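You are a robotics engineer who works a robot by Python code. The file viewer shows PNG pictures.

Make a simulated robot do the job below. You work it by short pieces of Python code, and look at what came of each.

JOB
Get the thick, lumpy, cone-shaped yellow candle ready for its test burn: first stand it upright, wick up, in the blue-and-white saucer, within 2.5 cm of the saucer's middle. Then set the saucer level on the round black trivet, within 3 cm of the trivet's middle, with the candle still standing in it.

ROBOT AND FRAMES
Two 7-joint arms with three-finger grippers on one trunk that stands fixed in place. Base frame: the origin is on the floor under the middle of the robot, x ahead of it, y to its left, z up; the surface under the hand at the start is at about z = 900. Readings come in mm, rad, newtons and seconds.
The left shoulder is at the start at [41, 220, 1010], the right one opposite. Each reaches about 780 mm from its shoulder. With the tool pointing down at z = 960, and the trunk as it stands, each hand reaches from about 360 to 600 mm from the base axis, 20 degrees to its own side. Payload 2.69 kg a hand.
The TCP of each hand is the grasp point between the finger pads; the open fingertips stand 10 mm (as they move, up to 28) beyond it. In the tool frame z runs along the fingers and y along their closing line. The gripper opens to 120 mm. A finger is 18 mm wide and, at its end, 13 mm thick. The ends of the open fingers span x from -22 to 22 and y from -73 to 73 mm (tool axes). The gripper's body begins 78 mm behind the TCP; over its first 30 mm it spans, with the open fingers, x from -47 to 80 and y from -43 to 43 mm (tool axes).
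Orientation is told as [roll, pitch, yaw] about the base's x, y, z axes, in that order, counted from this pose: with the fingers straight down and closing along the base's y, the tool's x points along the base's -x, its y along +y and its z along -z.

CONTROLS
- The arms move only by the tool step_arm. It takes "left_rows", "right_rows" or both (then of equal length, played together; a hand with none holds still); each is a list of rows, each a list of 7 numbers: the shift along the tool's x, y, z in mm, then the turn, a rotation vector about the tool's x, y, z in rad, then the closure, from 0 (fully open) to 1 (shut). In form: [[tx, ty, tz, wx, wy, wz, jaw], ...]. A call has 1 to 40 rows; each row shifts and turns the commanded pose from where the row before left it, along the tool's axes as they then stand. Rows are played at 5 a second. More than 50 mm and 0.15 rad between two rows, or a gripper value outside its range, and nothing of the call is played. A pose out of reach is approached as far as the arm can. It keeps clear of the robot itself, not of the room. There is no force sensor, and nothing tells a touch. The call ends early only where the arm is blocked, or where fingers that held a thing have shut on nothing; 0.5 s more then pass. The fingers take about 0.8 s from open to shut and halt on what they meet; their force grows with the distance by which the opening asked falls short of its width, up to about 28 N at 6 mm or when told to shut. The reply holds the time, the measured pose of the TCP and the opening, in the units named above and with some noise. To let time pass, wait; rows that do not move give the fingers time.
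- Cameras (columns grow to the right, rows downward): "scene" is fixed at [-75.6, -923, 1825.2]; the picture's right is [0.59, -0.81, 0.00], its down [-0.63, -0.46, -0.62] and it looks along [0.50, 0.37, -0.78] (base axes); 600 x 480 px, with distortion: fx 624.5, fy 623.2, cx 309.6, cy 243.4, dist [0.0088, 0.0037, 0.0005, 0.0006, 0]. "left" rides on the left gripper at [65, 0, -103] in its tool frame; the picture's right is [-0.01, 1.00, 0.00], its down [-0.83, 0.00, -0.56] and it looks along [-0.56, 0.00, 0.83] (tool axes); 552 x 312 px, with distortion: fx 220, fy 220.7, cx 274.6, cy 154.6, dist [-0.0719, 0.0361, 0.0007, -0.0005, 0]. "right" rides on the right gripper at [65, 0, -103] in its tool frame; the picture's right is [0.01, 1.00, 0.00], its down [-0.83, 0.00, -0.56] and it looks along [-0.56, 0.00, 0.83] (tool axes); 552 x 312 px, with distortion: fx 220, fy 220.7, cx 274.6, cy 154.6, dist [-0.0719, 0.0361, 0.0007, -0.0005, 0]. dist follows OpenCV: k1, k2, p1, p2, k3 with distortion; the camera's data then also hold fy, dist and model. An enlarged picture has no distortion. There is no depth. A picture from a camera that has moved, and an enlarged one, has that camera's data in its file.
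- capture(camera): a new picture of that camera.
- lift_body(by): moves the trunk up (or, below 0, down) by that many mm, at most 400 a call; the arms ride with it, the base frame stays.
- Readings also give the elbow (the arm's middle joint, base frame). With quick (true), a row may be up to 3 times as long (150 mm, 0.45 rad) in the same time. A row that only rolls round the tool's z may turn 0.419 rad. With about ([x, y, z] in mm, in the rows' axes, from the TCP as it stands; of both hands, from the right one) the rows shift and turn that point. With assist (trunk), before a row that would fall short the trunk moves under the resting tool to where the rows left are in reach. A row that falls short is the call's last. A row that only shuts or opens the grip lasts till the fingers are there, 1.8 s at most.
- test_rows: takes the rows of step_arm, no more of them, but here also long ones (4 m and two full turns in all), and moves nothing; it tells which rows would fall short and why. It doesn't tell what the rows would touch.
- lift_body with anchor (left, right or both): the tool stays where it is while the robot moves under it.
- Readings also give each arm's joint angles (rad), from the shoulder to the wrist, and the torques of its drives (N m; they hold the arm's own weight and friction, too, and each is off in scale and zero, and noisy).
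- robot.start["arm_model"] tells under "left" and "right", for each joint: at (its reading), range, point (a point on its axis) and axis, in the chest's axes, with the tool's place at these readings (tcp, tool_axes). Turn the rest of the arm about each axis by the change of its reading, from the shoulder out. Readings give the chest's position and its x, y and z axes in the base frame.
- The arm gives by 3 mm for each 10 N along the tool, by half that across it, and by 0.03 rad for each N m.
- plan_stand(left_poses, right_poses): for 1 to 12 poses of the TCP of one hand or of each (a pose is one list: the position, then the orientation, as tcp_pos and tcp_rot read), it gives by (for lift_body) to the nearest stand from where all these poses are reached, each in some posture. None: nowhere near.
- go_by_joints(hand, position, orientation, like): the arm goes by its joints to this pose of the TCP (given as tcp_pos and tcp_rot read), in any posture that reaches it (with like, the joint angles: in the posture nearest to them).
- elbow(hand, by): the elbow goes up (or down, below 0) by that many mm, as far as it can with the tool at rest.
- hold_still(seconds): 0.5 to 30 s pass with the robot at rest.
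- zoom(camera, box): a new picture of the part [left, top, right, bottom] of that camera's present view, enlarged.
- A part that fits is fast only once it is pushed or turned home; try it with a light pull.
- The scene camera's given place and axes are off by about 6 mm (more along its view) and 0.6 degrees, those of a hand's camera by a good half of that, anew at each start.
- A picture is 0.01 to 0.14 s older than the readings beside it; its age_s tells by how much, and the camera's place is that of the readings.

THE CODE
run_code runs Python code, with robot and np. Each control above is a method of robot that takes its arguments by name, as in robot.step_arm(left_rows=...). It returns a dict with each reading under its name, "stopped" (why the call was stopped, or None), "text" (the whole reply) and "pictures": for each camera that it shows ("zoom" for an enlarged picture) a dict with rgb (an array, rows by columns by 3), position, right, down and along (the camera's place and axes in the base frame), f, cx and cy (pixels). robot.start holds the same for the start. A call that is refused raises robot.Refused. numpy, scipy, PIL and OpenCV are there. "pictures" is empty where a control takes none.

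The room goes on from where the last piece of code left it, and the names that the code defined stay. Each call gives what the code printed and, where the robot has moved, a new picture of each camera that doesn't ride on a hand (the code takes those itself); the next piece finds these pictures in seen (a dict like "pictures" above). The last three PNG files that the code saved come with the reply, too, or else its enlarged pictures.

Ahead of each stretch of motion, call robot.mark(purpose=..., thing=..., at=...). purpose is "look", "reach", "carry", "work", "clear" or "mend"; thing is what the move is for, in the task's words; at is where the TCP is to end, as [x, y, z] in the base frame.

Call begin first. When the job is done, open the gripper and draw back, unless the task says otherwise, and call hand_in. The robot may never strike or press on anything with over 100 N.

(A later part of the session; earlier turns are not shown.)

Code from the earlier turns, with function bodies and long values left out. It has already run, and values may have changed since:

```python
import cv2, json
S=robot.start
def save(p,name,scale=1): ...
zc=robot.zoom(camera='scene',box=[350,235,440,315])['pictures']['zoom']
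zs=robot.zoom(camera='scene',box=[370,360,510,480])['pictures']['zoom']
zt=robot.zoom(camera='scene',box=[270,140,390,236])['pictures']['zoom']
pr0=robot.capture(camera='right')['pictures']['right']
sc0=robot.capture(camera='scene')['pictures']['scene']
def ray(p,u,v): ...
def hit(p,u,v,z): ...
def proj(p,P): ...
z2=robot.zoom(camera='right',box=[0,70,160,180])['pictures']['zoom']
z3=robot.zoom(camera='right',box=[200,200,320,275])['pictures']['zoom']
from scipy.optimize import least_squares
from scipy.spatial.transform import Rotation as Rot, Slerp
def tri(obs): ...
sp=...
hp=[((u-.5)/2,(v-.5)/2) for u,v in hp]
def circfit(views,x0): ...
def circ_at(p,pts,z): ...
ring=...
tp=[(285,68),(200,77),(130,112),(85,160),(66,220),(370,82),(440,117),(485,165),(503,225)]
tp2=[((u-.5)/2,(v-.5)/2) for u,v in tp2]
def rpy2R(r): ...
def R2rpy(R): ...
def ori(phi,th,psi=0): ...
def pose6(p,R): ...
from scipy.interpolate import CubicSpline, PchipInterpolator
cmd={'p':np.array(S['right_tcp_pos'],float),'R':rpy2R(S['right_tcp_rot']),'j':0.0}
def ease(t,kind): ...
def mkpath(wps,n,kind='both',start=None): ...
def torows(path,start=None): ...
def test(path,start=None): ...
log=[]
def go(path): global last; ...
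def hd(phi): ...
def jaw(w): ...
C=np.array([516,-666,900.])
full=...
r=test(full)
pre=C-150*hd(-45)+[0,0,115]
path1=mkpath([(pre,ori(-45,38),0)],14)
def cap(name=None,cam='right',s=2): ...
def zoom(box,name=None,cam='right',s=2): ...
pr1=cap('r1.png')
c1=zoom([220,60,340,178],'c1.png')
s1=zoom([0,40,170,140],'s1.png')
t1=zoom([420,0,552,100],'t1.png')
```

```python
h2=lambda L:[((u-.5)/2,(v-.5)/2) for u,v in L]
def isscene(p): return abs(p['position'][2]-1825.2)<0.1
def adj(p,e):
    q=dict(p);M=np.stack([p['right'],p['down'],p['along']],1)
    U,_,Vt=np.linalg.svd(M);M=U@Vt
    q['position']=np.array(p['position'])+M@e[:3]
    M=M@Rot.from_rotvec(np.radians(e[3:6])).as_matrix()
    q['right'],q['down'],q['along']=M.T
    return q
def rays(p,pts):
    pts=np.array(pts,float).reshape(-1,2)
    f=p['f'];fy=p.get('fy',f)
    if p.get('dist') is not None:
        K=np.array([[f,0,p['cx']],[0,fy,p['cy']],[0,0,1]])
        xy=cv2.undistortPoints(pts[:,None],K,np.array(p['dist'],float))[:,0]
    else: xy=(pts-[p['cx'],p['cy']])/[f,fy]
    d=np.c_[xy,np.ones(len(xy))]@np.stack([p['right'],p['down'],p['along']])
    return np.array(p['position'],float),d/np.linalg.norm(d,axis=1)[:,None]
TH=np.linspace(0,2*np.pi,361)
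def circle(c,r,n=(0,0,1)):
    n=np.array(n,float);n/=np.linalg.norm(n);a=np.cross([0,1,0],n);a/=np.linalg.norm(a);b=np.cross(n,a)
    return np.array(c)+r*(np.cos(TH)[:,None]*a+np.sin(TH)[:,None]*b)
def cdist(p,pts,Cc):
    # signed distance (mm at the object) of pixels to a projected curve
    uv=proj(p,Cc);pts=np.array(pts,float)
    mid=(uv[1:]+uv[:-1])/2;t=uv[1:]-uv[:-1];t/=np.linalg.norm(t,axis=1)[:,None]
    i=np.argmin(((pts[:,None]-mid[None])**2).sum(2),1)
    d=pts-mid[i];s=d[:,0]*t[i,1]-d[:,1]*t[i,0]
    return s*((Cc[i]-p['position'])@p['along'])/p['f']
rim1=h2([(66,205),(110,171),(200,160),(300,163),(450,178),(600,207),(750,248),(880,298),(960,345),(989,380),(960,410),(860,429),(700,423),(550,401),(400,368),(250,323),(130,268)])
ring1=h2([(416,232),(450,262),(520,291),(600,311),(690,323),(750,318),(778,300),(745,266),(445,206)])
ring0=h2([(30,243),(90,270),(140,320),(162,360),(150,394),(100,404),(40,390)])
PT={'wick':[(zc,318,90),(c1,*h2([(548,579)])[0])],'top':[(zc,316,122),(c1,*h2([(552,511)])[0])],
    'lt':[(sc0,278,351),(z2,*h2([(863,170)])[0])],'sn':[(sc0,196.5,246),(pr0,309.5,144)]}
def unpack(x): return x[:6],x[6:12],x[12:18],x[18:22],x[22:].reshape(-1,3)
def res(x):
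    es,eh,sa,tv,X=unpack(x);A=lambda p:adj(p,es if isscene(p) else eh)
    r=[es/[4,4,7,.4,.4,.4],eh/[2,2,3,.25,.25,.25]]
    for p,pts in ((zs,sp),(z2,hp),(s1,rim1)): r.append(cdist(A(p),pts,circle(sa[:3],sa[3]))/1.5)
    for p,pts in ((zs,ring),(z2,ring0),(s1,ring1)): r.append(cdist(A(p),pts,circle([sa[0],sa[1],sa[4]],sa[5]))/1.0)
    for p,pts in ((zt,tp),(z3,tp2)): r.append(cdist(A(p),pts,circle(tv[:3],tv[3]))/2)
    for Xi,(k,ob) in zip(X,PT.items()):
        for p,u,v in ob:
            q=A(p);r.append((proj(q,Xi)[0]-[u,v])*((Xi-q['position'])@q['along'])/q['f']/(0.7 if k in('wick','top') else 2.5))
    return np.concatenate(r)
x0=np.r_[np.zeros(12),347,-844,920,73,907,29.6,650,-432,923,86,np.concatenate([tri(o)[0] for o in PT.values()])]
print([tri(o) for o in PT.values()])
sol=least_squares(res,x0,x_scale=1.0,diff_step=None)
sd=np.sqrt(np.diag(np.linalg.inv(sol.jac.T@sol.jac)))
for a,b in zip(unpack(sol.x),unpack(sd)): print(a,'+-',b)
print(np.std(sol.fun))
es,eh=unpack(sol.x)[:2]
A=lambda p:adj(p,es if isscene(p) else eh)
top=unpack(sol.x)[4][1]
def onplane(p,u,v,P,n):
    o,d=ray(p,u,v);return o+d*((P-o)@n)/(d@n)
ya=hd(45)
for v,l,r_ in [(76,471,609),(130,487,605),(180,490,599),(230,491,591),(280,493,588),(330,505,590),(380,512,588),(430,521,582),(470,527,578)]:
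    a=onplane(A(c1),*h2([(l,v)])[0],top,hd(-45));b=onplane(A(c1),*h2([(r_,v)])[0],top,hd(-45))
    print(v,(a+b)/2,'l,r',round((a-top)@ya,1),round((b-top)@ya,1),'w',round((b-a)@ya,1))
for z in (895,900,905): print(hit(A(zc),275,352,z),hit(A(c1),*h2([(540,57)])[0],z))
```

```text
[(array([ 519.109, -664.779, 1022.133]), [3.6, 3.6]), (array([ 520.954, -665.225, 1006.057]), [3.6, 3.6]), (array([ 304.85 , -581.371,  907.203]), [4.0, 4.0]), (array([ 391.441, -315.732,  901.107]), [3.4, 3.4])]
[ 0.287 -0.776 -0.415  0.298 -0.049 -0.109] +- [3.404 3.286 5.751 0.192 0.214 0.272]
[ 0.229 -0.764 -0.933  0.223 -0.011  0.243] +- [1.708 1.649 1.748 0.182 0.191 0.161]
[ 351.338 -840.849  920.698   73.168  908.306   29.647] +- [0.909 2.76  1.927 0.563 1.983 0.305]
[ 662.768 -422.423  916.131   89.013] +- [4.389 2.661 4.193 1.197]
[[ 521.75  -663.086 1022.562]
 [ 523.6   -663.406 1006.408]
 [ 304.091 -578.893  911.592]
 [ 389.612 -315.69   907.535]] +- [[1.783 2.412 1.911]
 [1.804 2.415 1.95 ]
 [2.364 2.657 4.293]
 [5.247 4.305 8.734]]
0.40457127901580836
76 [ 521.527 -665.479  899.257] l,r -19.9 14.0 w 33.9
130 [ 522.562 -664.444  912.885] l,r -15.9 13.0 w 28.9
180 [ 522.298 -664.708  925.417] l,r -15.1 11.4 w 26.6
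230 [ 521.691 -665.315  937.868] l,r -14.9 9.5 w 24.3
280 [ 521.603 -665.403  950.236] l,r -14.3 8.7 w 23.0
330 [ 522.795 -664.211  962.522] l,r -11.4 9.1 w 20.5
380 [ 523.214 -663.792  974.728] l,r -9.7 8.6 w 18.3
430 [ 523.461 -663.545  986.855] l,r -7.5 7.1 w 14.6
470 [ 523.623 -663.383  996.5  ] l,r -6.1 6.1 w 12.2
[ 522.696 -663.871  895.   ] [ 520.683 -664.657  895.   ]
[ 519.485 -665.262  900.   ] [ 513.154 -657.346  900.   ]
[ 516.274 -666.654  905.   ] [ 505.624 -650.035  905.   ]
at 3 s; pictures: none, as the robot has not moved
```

```python
camT={'position':np.array([65,0,-103.]),'f':220.,'fy':220.7,'cx':274.6,'cy':154.6,'dist':pr1['dist']}
Rm=rpy2R(last['right_tcp_rot'])
for k in ('right','down','along'): camT[k]=Rm.T@pr1[k]
camT['position']=Rm.T@(pr1['position']-np.array(last['right_tcp_pos']))
print(camT)
Y=np.array([0,1.,0])
for nm,uv,y in [('s tip +x',(342,265),-60),('s tip -x',(357,315),-60),('s base -x',(277,429),-60),('d1 tip +x',(768,223),60),('d1 tip -x',(752,277),60),('d2 tip +x',(746,302),60),('d2 tip -x',(732,347),60),('d2 base -x',(803,463),60)]:
    print(nm,onplane(camT,*h2([uv])[0],Y*y,Y),onplane(adj(camT,eh),*h2([uv])[0],Y*y,Y))
```

```text
{'position': array([  63.472,   -0.995, -101.554]), 'f': 220.0, 'fy': 220.7, 'cx': 274.6, 'cy': 154.6, 'dist': array([-0.072,  0.036,  0.001, -0.001,  0.   ]), 'right': array([ 0.004,  1.   , -0.001]), 'down': array([-0.832,  0.003, -0.556]), 'along': array([-0.555,  0.003,  0.831])}
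s tip +x [  5.067 -60.      8.524] [  6.621 -60.      8.999]
s tip -x [-12.502 -60.      8.975] [-10.94  -60.      9.402]
s base -x [-10.115 -60.    -38.245] [ -8.615 -60.    -38.075]
d1 tip +x [17.032 60.    11.592] [18.626 60.    10.739]
d1 tip -x [-0.329 60.    11.893] [ 1.286 60.    11.222]
d2 tip +x [-8.739 60.    11.156] [-7.132 60.    10.58 ]
d2 tip -x [-26.72   60.     11.573] [-25.147  60.     11.186]
d2 base -x [-23.581  60.    -36.664] [-22.332  60.    -36.857]
at 3 s; pictures: none, as the robot has not moved
```

```python
fa=zoom([120,120,210,175],'fa.png');fb=zoom([330,100,450,185],'fb.png');fc=zoom([260,205,350,320],'fc.png','scene')
print(last['text'])
for z in (pr1,fa,fb): print(z['position'],z['right'],z['down'],z['along'])
```

```text
time: 3.2
left_tcp_pos: [277.0, -52.9, 1154.9]
left_tcp_rot: [-0.002, -0.001, 0.001]
left_width: 119.9
left_joint angles: [2.96, -0.056, 1.548, 1.058, -0.606, -1.941, 1.299]
left_joint torques: [8.41, 4.93, 2.73, -4.5, -0.14, -0.06, -0.04]
left_elbow: [194.3, 175.8, 1255.0]
right_tcp_pos: [409.1, -558.2, 1014.3]
right_tcp_rot: [-0.004, -0.911, -0.785]
right_width: 120.3
right_joint angles: [2.794, -0.234, -1.246, 1.979, 1.733, -0.672, -1.264]
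right_joint torques: [9.38, -3.74, -4.6, -4.79, 0.65, 0.41, 0.05]
right_elbow: [239.7, -178.9, 1222.5]
right joints allow a turn about the tool's z of: [4.189, 0.0]
trunk travel left (down, up): [-378.0, 60.0]
chest position: [22.1, -0.9, 1017.4]
chest axes: [[0.9293, 0.0, -0.3693], [0.0, 1.0, 0.0001], [0.3693, -0.0001, 0.9293]]
[ 324.4 -474.4 1026.4] [ 0.707  0.707 -0.005] [ 0.054 -0.046  0.998] [ 0.705 -0.705 -0.071]
[ 324.4 -474.4 1026.4] [ 0.707  0.707 -0.005] [ 0.054 -0.046  0.998] [ 0.705 -0.705 -0.071]
[ 324.4 -474.4 1026.4] [ 0.707  0.707 -0.005] [ 0.054 -0.046  0.998] [ 0.705 -0.705 -0.071]
at 3 s; pictures: fa.png, fb.png, fc.png
```

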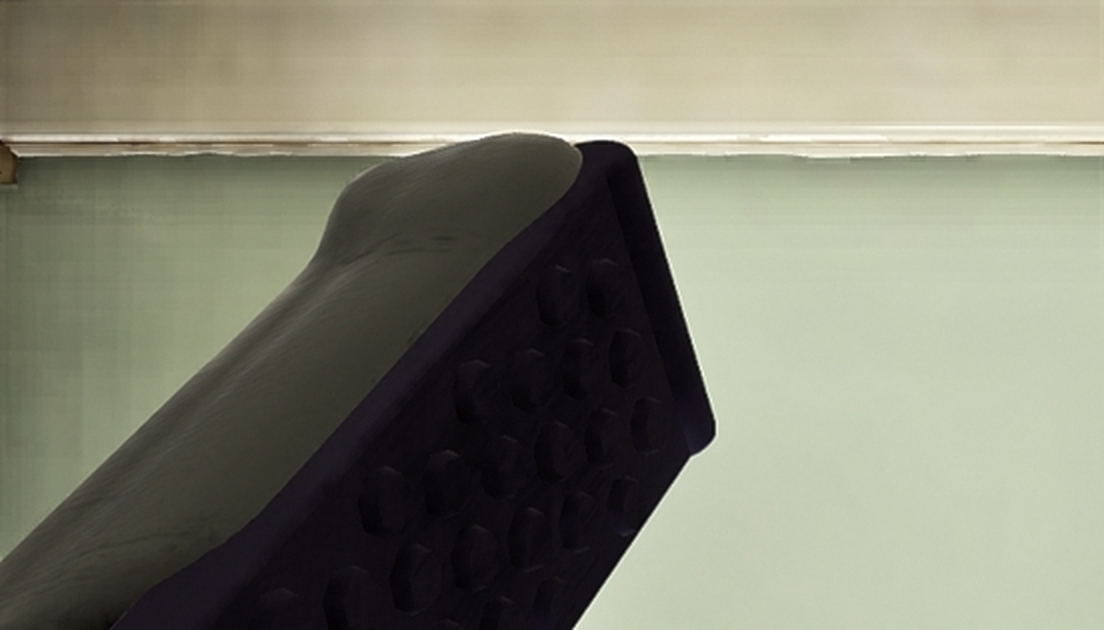

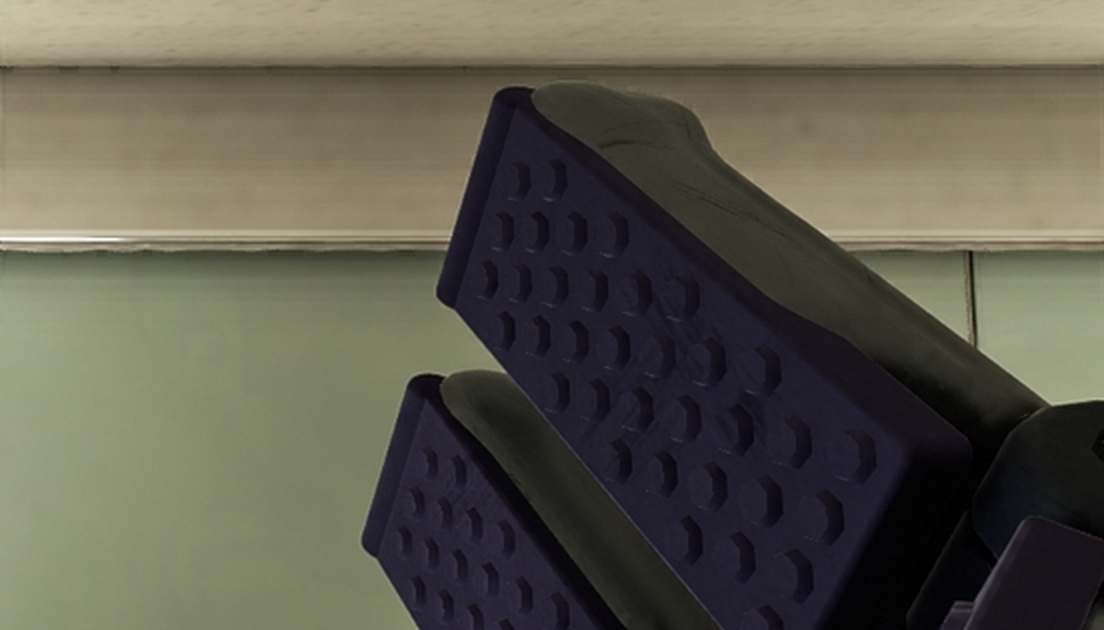

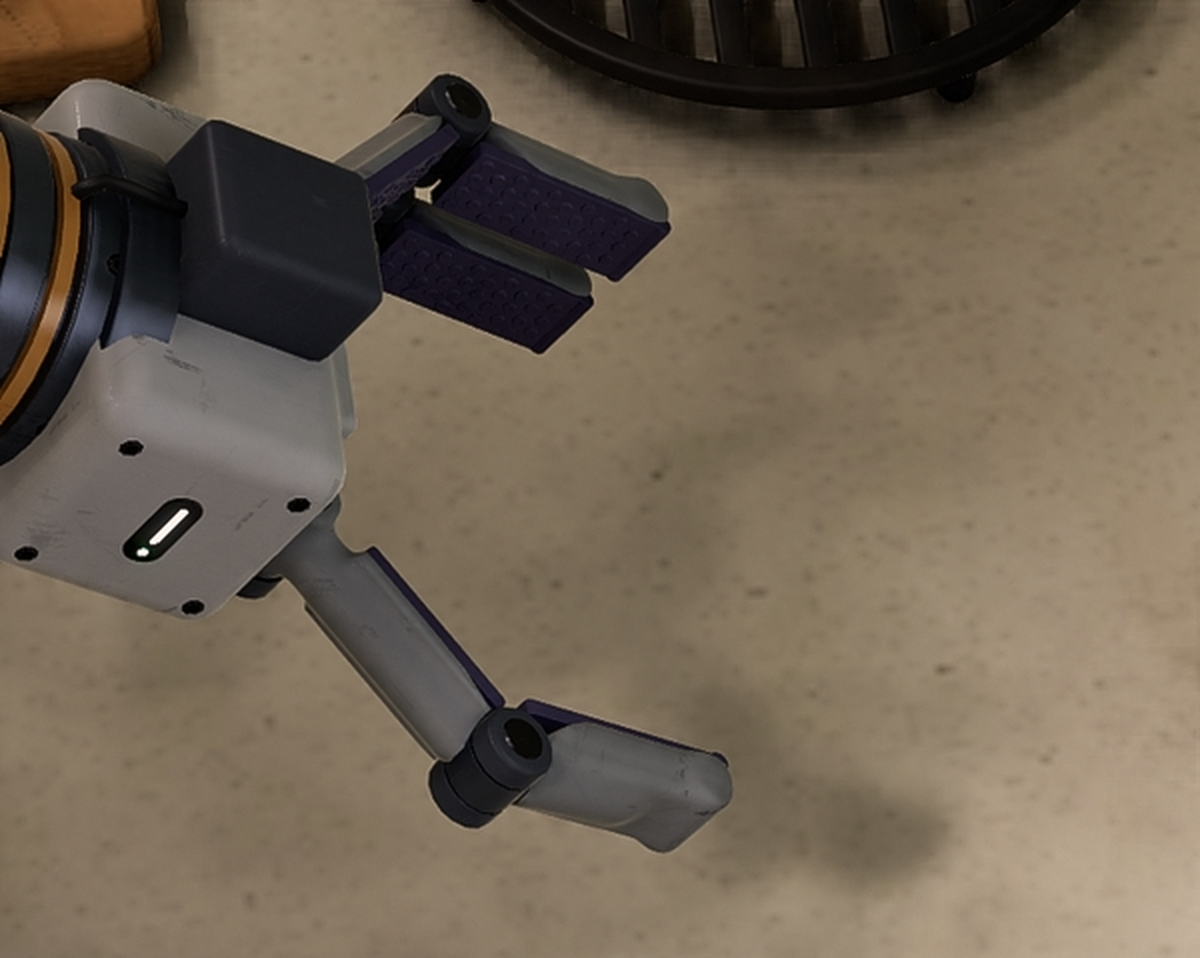

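```python
r=robot.capture(camera='right');print(r['text'][:600]);print([k for k in r])
p1=np.array(r.get('right_tcp_pos',last['right_tcp_pos']));R1=rpy2R(r.get('right_tcp_rot',last['right_tcp_rot']))
print(R1.T@(r['pictures']['right']['position']-p1))
W=lambda t:p1+R1@np.array(t,float)
FT=[(fa,(635,145),[9,-60,10]),(fa,(719,436),[-9,-60,10]),(fb,(498,88),[22,60,10]),(fb,(435,298),[4,60,10]),(fb,(412,376),[-4,60,10]),(fb,(360,547),[-22,60,10]),
    (fc,(670,223),[-22,60,10]),(fc,(620,282),[-4,60,10]),(fc,(594,297),[4,60,10]),(fc,(541,354),[22,60,10])]
for p,uv,t in FT: print(uv,proj(A(p),W(t))*2+.5)
```

```text
taken
['stopped', 'text', 'taken', 'pictures']
[  63.472   -0.995 -101.554]
(635, 145) [[621.675  92.826]]
(719, 436) [[709.329 390.795]]
(498, 88) [[515.851  50.351]]
(435, 298) [[452.044 264.472]]
(412, 376) [[426.785 349.234]]
(360, 547) [[375.728 520.567]]
(670, 223) [[668.229 233.098]]
(620, 282) [[614.131 284.272]]
(594, 297) [[590.416 306.705]]
(541, 354) [[537.782 356.493]]
at 3 s; pictures: none, as the robot has not moved
```

```python
FW=[(p,h2([uv])[0],W(t)) for p,uv,t in FT]
def res2(x):
    es,eh=x[:6],x[6:12];r=[res(x)]
    for p,uv,X in FW:
        q=adj(p,es if isscene(p) else eh);r.append((proj(q,X)[0]-uv)*((X-q['position'])@q['along'])/q['f']/1.5)
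    return np.concatenate(r)
sol=least_squares(res2,sol.x)
sd=np.sqrt(np.diag(np.linalg.inv(sol.jac.T@sol.jac)))
for a,b in zip(unpack(sol.x),unpack(sd)): print(a,'+-',b)
print(np.std(sol.fun),sol.fun[-20:]*1.5)
es,eh=unpack(sol.x)[:2];top=unpack(sol.x)[4][1]
for v,l,r_ in [(76,471,609),(180,490,599),(230,491,591),(280,493,588),(330,505,590),(380,512,588)]:
    a=onplane(A(c1),*h2([(l,v)])[0],top,hd(-45));b=onplane(A(c1),*h2([(r_,v)])[0],top,hd(-45));print((a+b)/2)
for z in (895,900,905): print(hit(A(zc),275,352,z),hit(A(c1),*h2([(540,57)])[0],z))
print([hit(A(zc),u,v,z) for u,v,z in [(284,250,950),(288,230,961)]])
```

```text
[ 0.336 -0.1   -4.008  0.273 -0.086 -0.246] +- [3.389 3.2   5.12  0.174 0.188 0.155]
[ 0.22  -2.786 -2.157  0.261  0.147  0.099] +- [0.749 0.691 0.963 0.164 0.132 0.109]
[ 351.293 -842.137  918.548   73.522  906.087   29.781] +- [0.535 1.79  0.983 0.497 1.049 0.287]
[ 663.507 -420.743  913.453   89.514] +- [2.835 1.291 3.023 1.075]
[[ 522.508 -662.763 1020.372]
 [ 524.364 -663.108 1004.122]
 [ 302.874 -579.172  909.69 ]
 [ 388.59  -314.122  904.535]] +- [[1.065 1.067 0.906]
 [1.082 1.069 0.93 ]
 [2.172 2.011 3.888]
 [4.87  3.783 8.272]]
0.4176449180130834 [-0.463 -0.565 -0.423 -0.515  0.37  -0.256  0.413 -0.342  0.266  0.061
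  0.428 -0.22   0.314  0.995 -0.504 -0.645 -0.033  0.848  0.055 -0.687]
[ 522.137 -665.335  896.31 ]
[ 522.955 -664.517  922.643]
[ 522.364 -665.108  935.179]
[ 522.295 -665.177  947.629]
[ 523.515 -663.957  959.99 ]
[ 523.957 -663.515  972.274]
[ 521.561 -664.546  895.   ] [ 516.796 -660.186  895.   ]
[ 518.353 -665.94   900.   ] [ 509.266 -652.902  900.   ]
[ 515.145 -667.333  905.   ] [ 501.737 -645.618  905.   ]
[array([ 518.214, -663.062,  950.   ]), array([ 517.482, -663.516,  961.   ])]
at 3 s; pictures: none, as the robot has not moved
```

```python
G=np.array([519.1,-662.1,955.]);RG=ori(-45,33)
robot.mark(purpose='reach',thing='thick cone-shaped yellow candle',at=list(G))
go(mkpath([(G-60*hd(-45)+[0,0,14],RG,jaw(70)),(G,RG,jaw(56))],10))
pr2=cap('r2.png');c2=zoom([160,0,390,312],'c2.png');sc2=zoom([340,235,440,320],'sc2.png','scene')
```

```text
stopped None t 5.6 tcp [518.7, -661.0, 954.9] err [-0.4  1.1 -0.1] rot err deg [-0.01   0.078 -0.188] w 57.0
q [2.492, 0.152, -1.119, 1.365, 1.854, -0.49, -1.178] elbow [289.6, -288.2, 1145.6] tau [12.16, -4.42, -4.93, -4.88, 0.55, 0.54, 0.01] chest [22.1, -0.8, 1017.4]
at 6 s; pictures: scene, r2.png, c2.png, sc2.png
```

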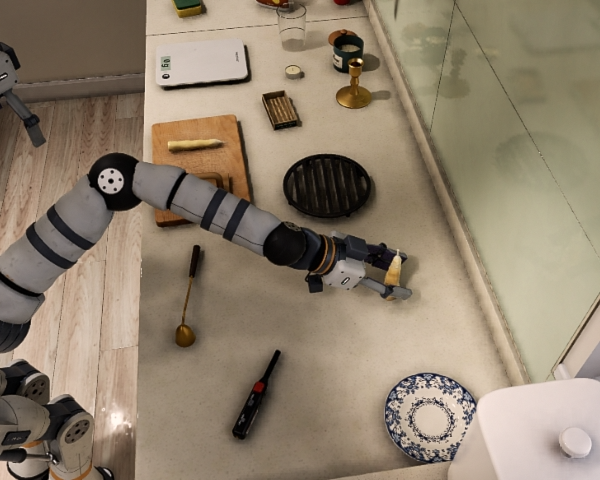

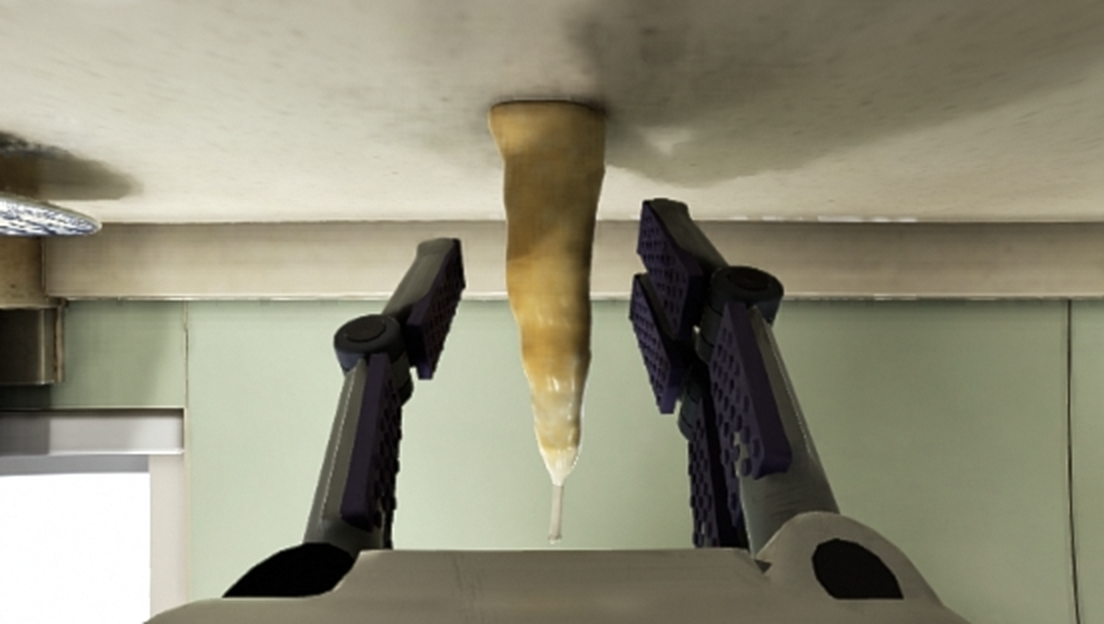

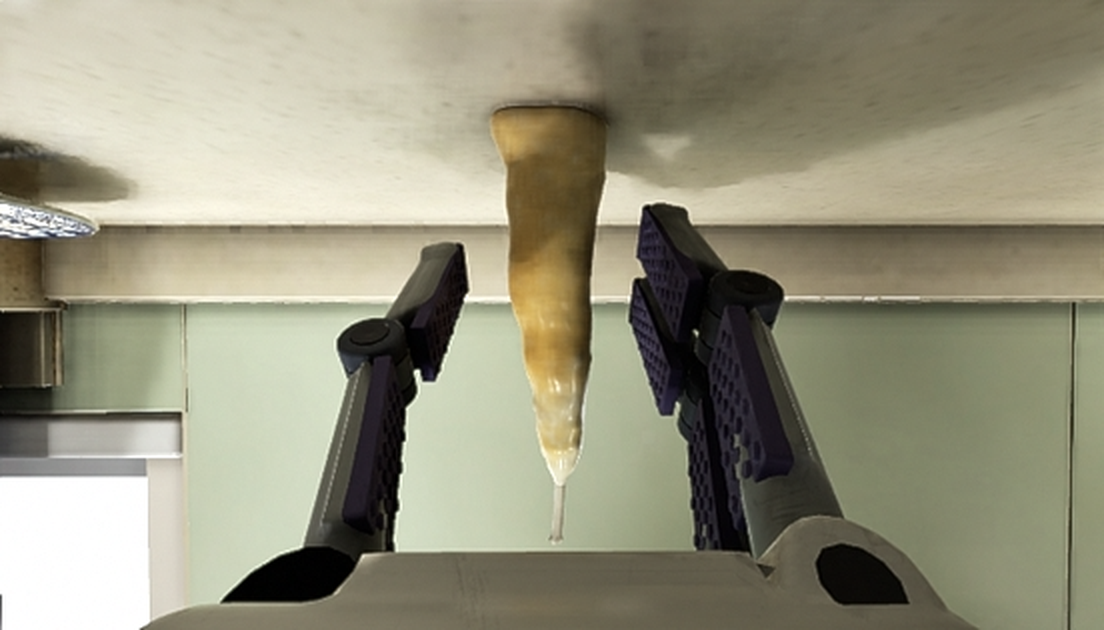

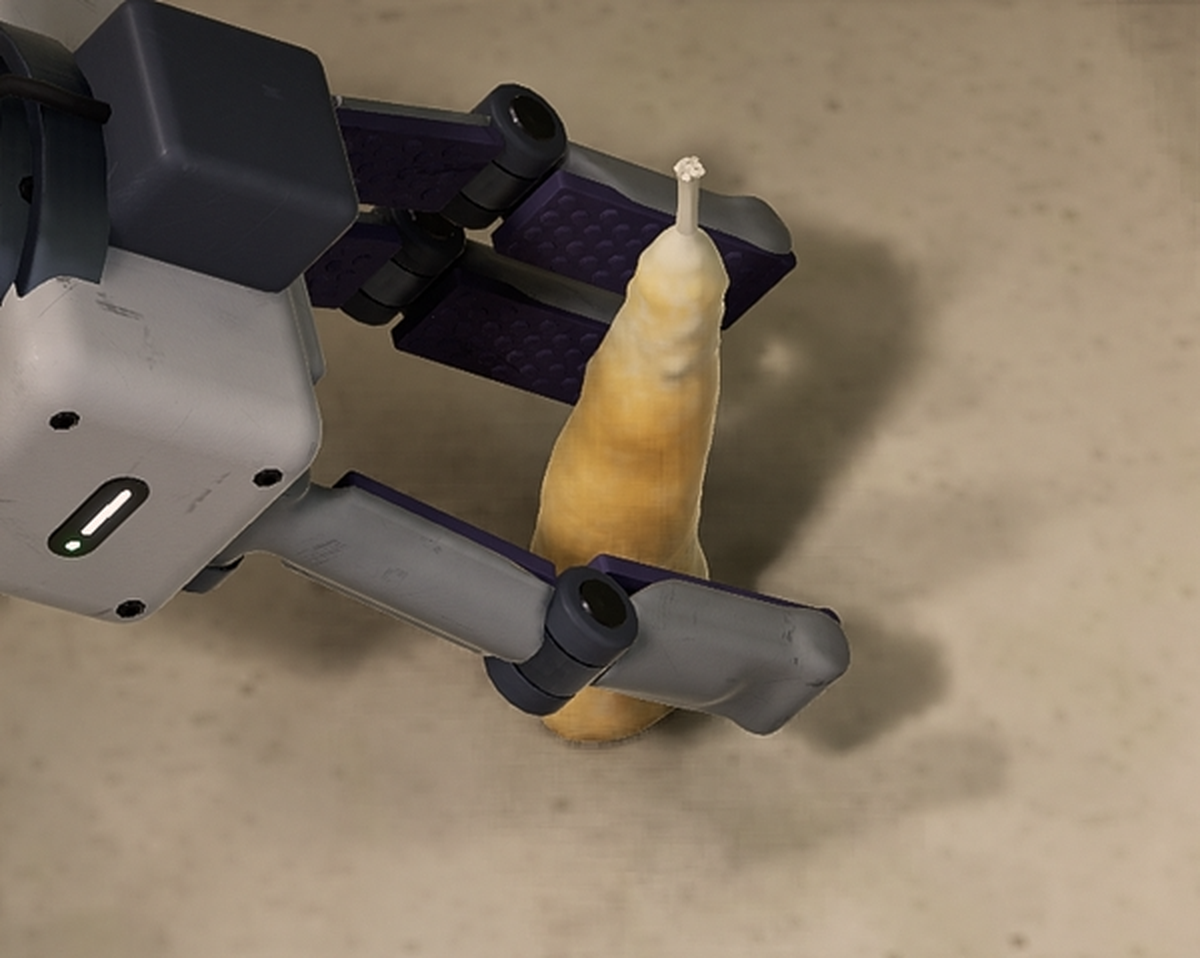

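```python
sa2=zoom([0,50,90,140],'sa2.png')
go([(G,RG,jaw(w)) for w in (42,31,24,19,15,15)])
pr3=cap('r3.png');sc3=zoom([340,235,440,320],'sc3.png','scene')
```

```text
stopped None t 8.0 tcp [518.5, -660.9, 955.3] err [-0.6  1.2  0.3] rot err deg [-0.017 -0.323 -0.328] w 24.0
q [2.492, 0.15, -1.117, 1.368, 1.873, -0.489, -1.19] elbow [289.6, -288.2, 1145.6] tau [11.32, -4.57, -4.21, -3.75, 0.21, 0.24, 0.03] chest [22.0, -0.6, 1017.4]
at 8 s; pictures: scene, sa2.png, r3.png, sc3.png
```

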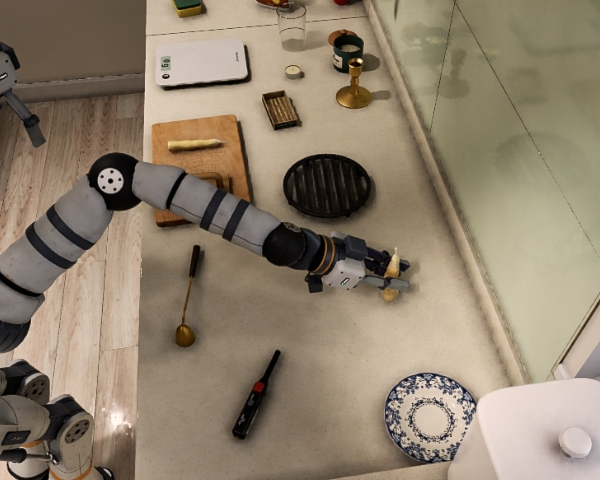

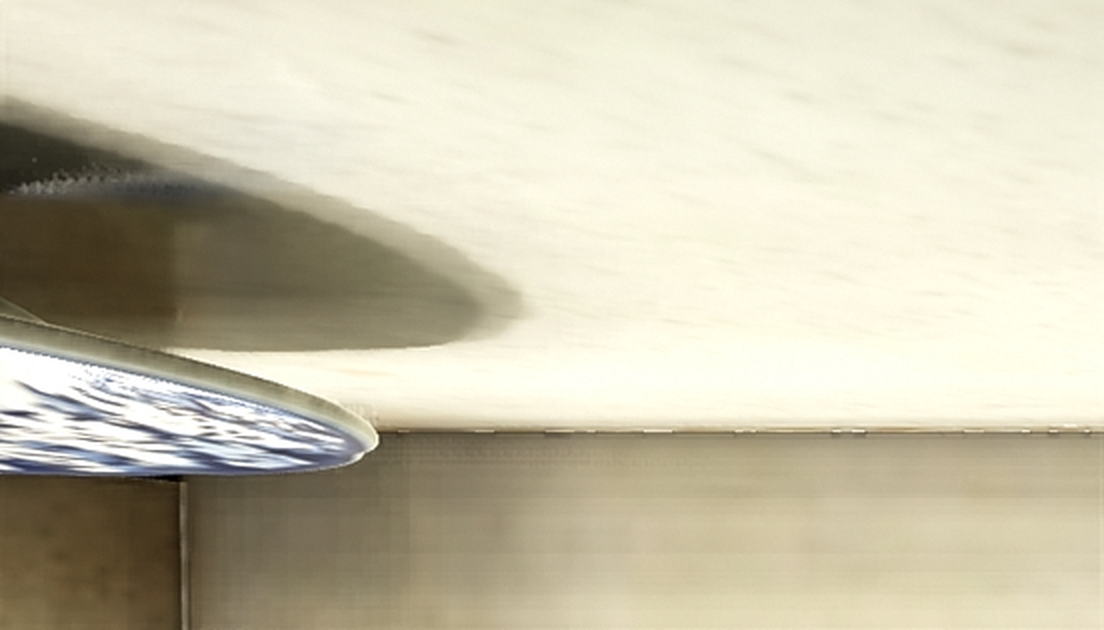

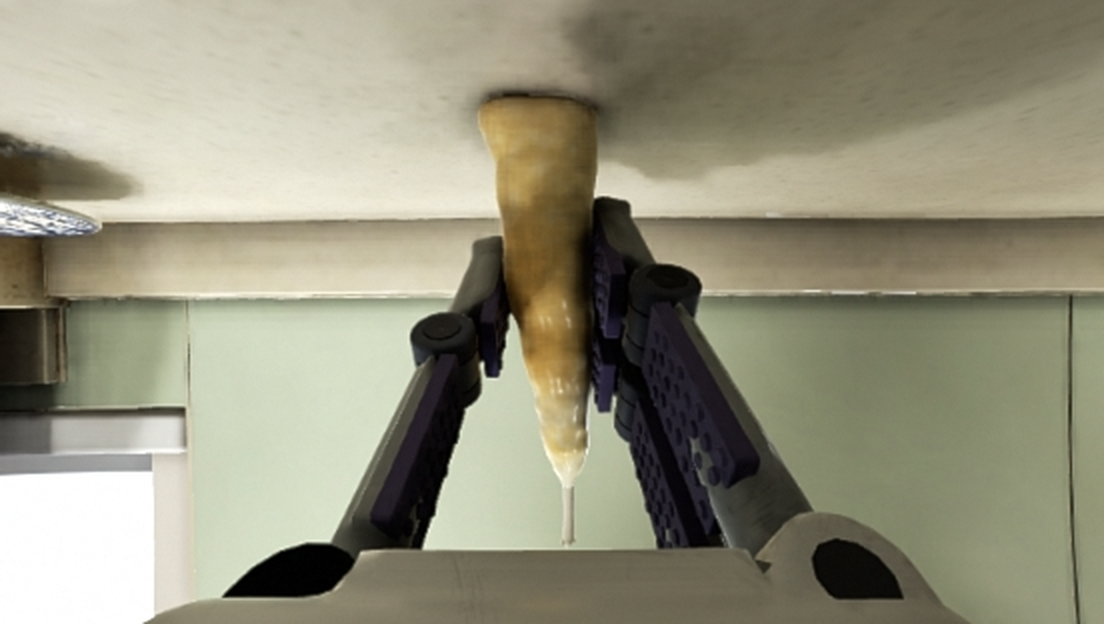

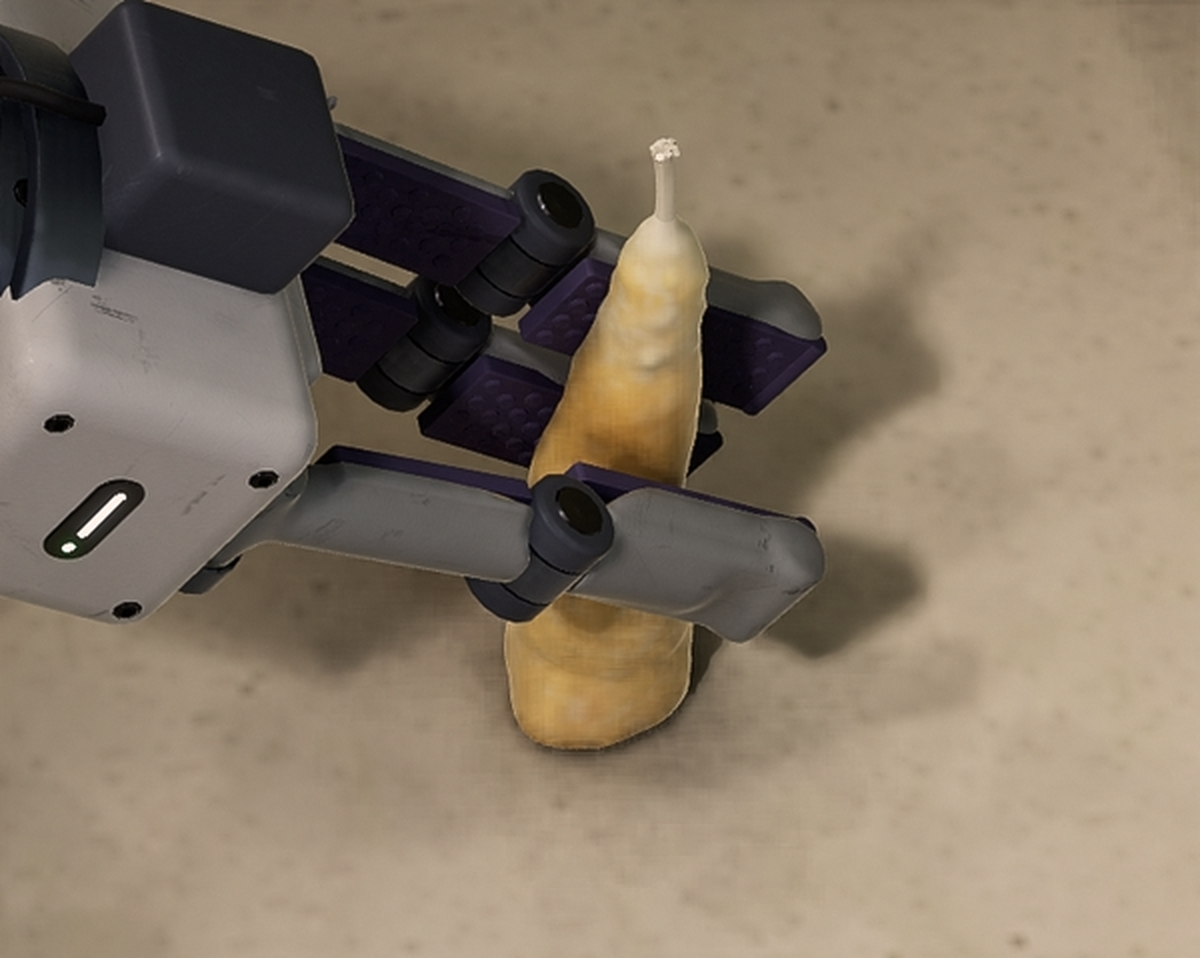

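```python
w0=tri([(A(sc2),*h2([(690,168)])[0]),(A(pr2),*h2([(555,541)])[0])]);w1=tri([(A(sc3),*h2([(665,150)])[0]),(A(pr3),*h2([(567,543)])[0])])
print(w0,w1)
SC=np.array([351.2,-842,0])
RP=Rot.from_rotvec(np.radians(2.7)*hd(-58)).as_matrix()@ori(-58,33)
H=SC-2*hd(-58)+[0,0,982]
path=mkpath([(G+[-6,-6,35],RG,jaw(15)),((G+H)/2*[1,1,0]+[0,0,1008],ori(-51.5,33),jaw(15)),(H+[18,18,18],RP,jaw(15)),(H,RP,jaw(15))],17)
t=test(path)
if 'every row' in t['text']:
    robot.mark(purpose='carry',thing='thick cone-shaped yellow candle',at=[350,-840,962])
    go(path)
    pr4=cap('r4.png');c4=zoom([140,0,410,150],'c4.png');sc4=zoom([370,345,500,475],'sc4.png','scene')
```

```text
(array([ 523.036, -661.822, 1020.848]), [0.9, 0.9]) (array([ 522.702, -657.75 , 1021.89 ]), [0.6, 0.6])
max step 30.5 0.04
every row is in reach
stopped None t 11.8 tcp [350.6, -839.2, 982.0] err [0.46  1.104 0.   ] rot err deg [-0.115 -0.012  0.089] w 24.0
q [2.611, 0.658, -1.346, 1.009, 1.613, -0.618, -0.991] elbow [214.3, -417.3, 1134.7] tau [8.54, -9.62, -3.55, -5.12, 0.67, 0.72, 0.01] chest [23.1, -0.4, 1017.0]
at 12 s; pictures: scene, r4.png, c4.png, sc4.png
```

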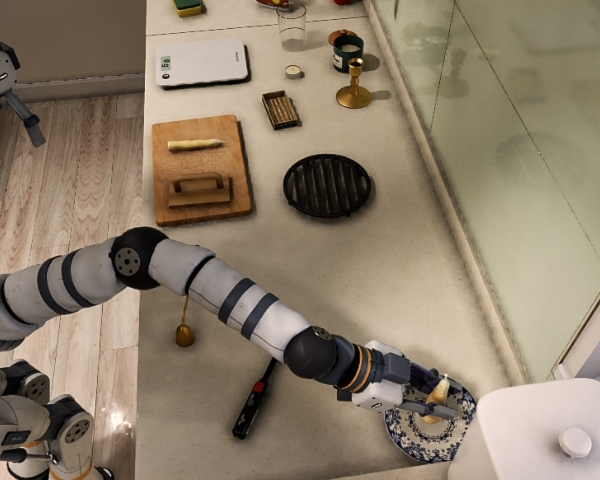

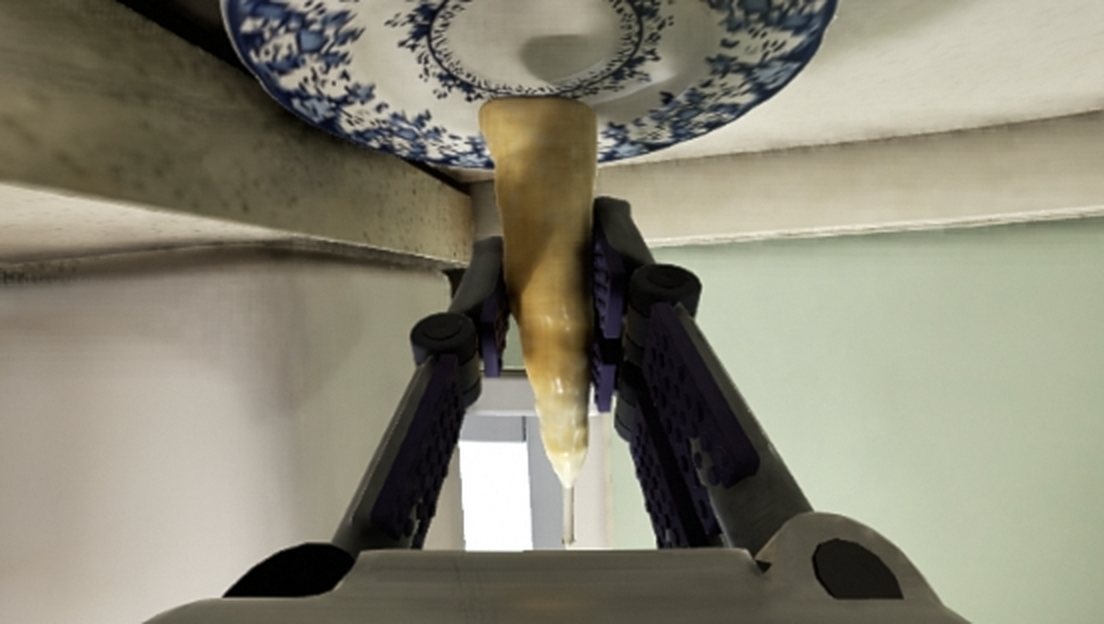

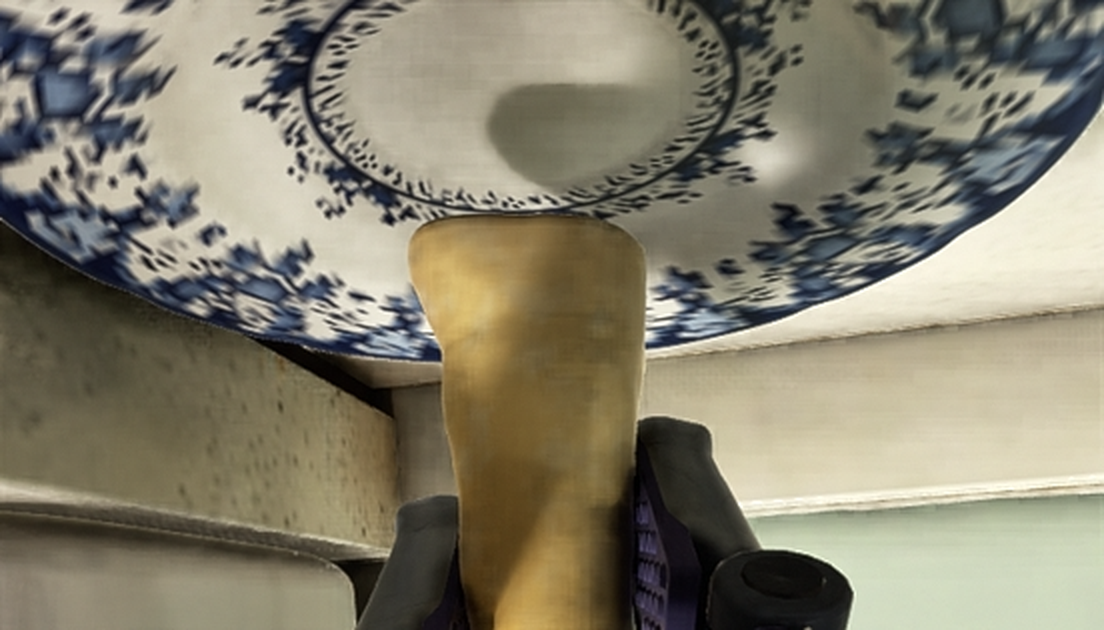

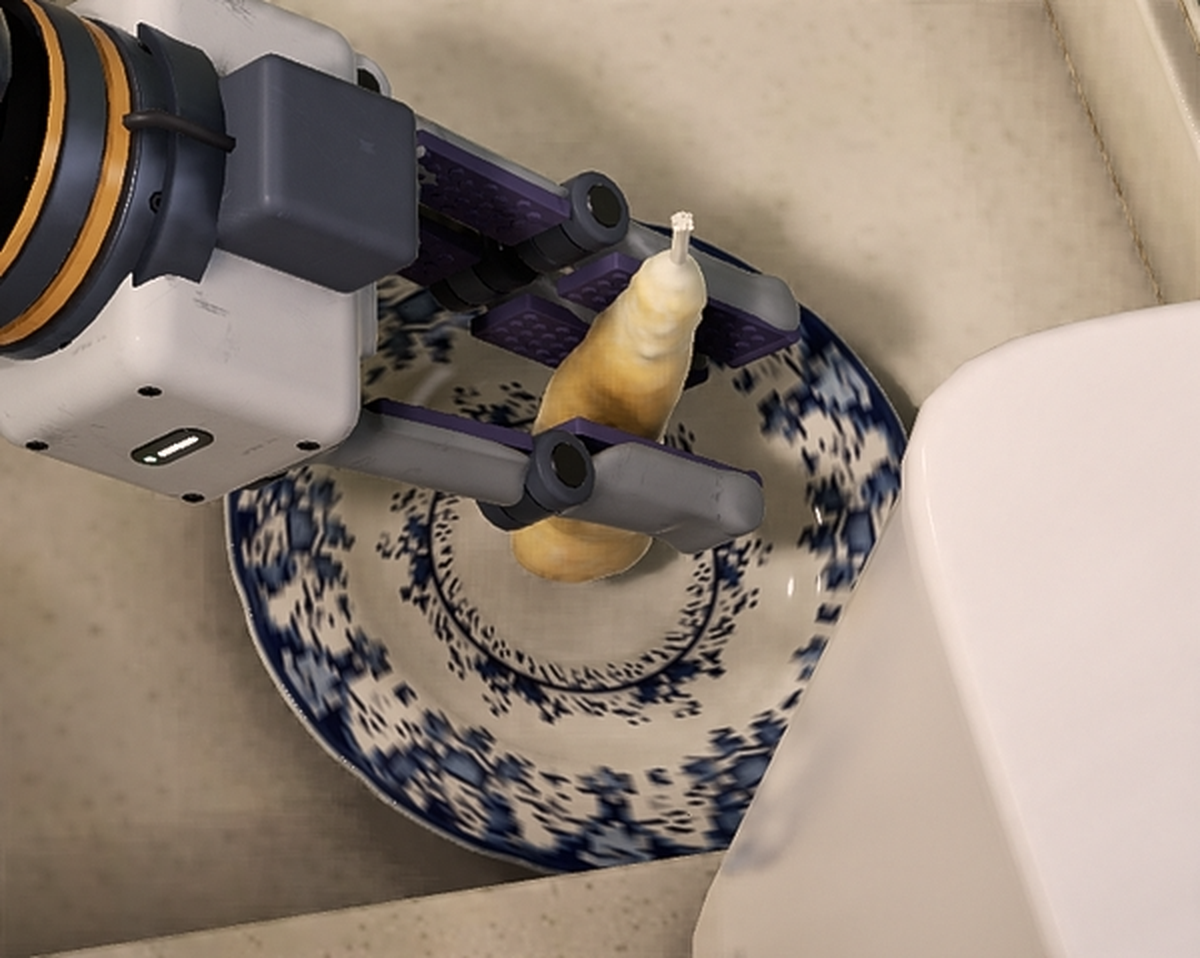

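```python
ring4=h2([(345,8),(315,50),(306,95),(322,143),(370,182),(430,203),(500,211),(570,205),(640,185),(700,148),(735,95),(730,50),(700,8)])
rim4=h2([(0,219),(60,256),(150,300),(250,335),(350,356),(420,362),(670,345),(780,316),(880,277),(1000,210),(1070,150),(1100,110)])
ring4s=h2([(434,500),(432,560),(460,630),(520,680),(590,690),(660,665),(705,612),(716,565)])
def res3(x):
    es,eh,sa,tv,X=unpack(x);A=lambda p:adj(p,es if isscene(p) else eh)
    r=[res2(x),cdist(A(c4),rim4,circle(sa[:3],sa[3]))/1.0,cdist(A(c4),ring4,circle([sa[0],sa[1],sa[4]],sa[5]))/0.8]
    for Xi,uv in ((X[0],(555,541)),(X[1],(559,485))):
        q=A(pr2);r.append((proj(q,Xi)[0]-h2([uv])[0])*((Xi-q['position'])@q['along'])/q['f']/0.8)
    return np.concatenate(r)
sol=least_squares(res3,sol.x)
sd=np.sqrt(np.diag(np.linalg.inv(sol.jac.T@sol.jac)))
for a,b in zip(unpack(sol.x),unpack(sd)): print(a,'+-',b)
print(np.std(sol.fun),sol.fun[-29:])
es,eh,sa,tv,_=unpack(sol.x)
print('front edge of base on table',tri([(A(c1),*h2([(540,57)])[0]),(A(pr2),*h2([(546,101)])[0])]))
for z in (894,896,898,900): print(z,hit(A(c1),*h2([(540,57)])[0],z),hit(A(pr2),*h2([(546,101)])[0],z),[hit(A(zc),u,v,z)[:2] for u,v in [(226,345),(236,378),(265,394),(300,384),(322,360)]])
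for z in (904,905,906,907,908): print(z,circ_at(A(c4),ring4,z),circ_at(A(sc4),ring4s,z))
d4=zoom([205,0,335,62],'d4.png'); e4=zoom([410,398,456,442],'e4.png','scene')
```

```text
[-0.343  0.089 -5.755  0.301 -0.073 -0.317] +- [3.372 3.107 2.468 0.166 0.186 0.143]
[ 0.132 -3.529 -2.214  0.073  0.137  0.112] +- [0.617 0.601 0.694 0.138 0.095 0.086]
[ 351.291 -842.361  919.009   73.82   906.305   29.906] +- [0.482 0.782 0.588 0.327 0.645 0.208]
[ 662.389 -420.901  915.794   89.302] +- [2.664 1.187 2.738 1.024]
[[ 522.658 -662.164 1020.805]
 [ 524.535 -662.51  1004.59 ]
 [ 302.866 -579.027  909.969]
 [ 387.531 -314.729  906.743]] +- [[0.782 0.81  0.77 ]
 [0.798 0.813 0.752]
 [2.141 1.963 3.841]
 [4.791 3.736 8.148]]
0.485381376400644 [-0.527 -0.028 -0.018 -0.55  -0.965 -0.77  -0.101  0.388  0.538 -0.025
 -0.391 -0.222 -0.217  0.107 -0.051 -0.746 -0.596 -0.096  0.304  0.559
  0.371 -0.024 -0.53  -0.001  0.274 -1.402 -0.582 -1.467 -0.636]
front edge of base on table (array([ 541.993, -684.654,  878.958]), [0.3, 0.3])
894 [ 518.68  -662.176  894.   ] [ 519.871 -662.095  894.   ] [array([ 515.885, -650.667]), array([ 507.525, -659.531]), array([ 507.843, -669.598]), array([ 517.193, -676.124]), array([ 528.589, -676.871])]
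896 [ 515.643 -659.237  896.   ] [ 516.867 -659.044  896.   ] [array([ 514.614, -651.253]), array([ 506.271, -660.098]), array([ 506.589, -670.143]), array([ 515.919, -676.655]), array([ 527.291, -677.401])]
898 [ 512.606 -656.299  898.   ] [ 513.863 -655.992  898.   ] [array([ 513.343, -651.84 ]), array([ 505.018, -660.665]), array([ 505.335, -670.689]), array([ 514.645, -677.187]), array([ 525.993, -677.931])]
900 [ 509.569 -653.36   900.   ] [ 510.859 -652.941  900.   ] [array([ 512.072, -652.426]), array([ 503.765, -661.232]), array([ 504.081, -671.235]), array([ 513.371, -677.719]), array([ 524.695, -678.461])]
904 (array([ 353.055, -845.611,   30.87 ]), np.float64(0.42043921050316063)) (array([ 352.113, -841.62 ,   29.846]), np.float64(0.5666924980219022))
905 (array([ 352.161, -844.171,   30.466]), np.float64(0.4149322092005537)) (array([ 351.648, -841.71 ,   29.814]), np.float64(0.5660802819013686))
906 (array([ 351.267, -842.732,   30.061]), np.float64(0.4094252078979624)) (array([ 351.182, -841.8  ,   29.782]), np.float64(0.565468065780813))
907 (array([ 350.373, -841.292,   29.657]), np.float64(0.4039182065953514)) (array([ 350.717, -841.89 ,   29.75 ]), np.float64(0.564855849660265))
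908 (array([ 349.479, -839.853,   29.253]), np.float64(0.3984112052927558)) (array([ 350.252, -841.98 ,   29.717]), np.float64(0.5642436335397295))
at 12 s; pictures: d4.png, e4.png
```

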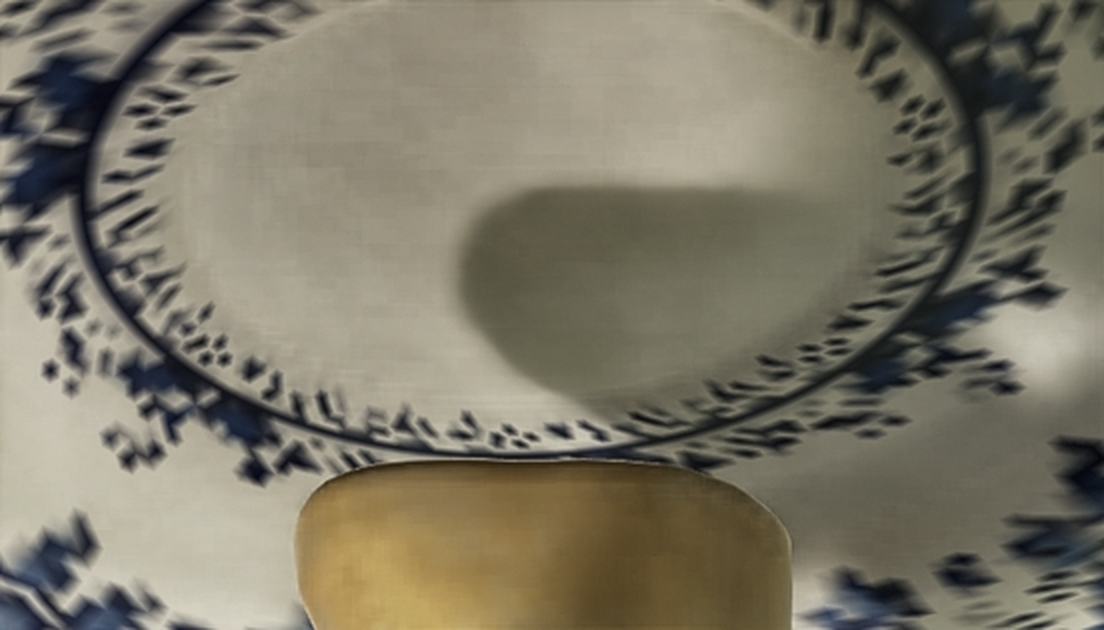

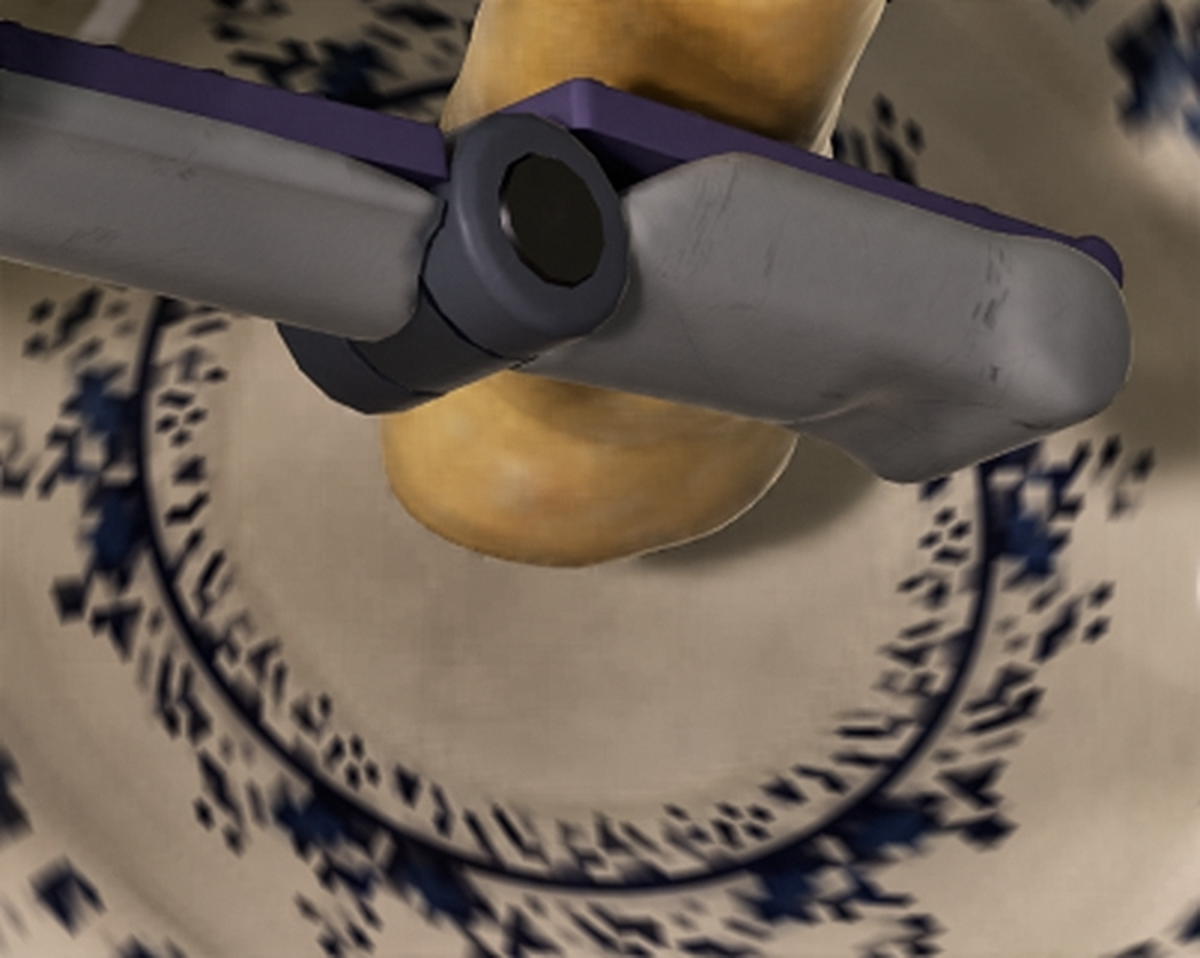

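```python
PL=np.array([350.4,-841.6,960.0])
go(mkpath([(PL,RP,jaw(15))],6))
pr5=cap('r5.png');d5=zoom([205,15,335,85],'d5.png'); e5=zoom([410,398,456,442],'e5.png','scene')
```

```text
stopped None t 13.4 tcp [352.2, -842.1, 960.2] err [ 1.8 -0.5  0.2] rot err deg [ 0.03  -0.042  0.061] w 24.0
q [2.594, 0.681, -1.288, 1.021, 1.655, -0.576, -1.063] elbow [211.5, -423.7, 1128.1] tau [8.47, -9.99, -3.74, -5.29, 0.52, 0.54, 0.1] chest [23.1, -0.4, 1017.0]
at 13 s; pictures: scene, r5.png, d5.png, e5.png
```

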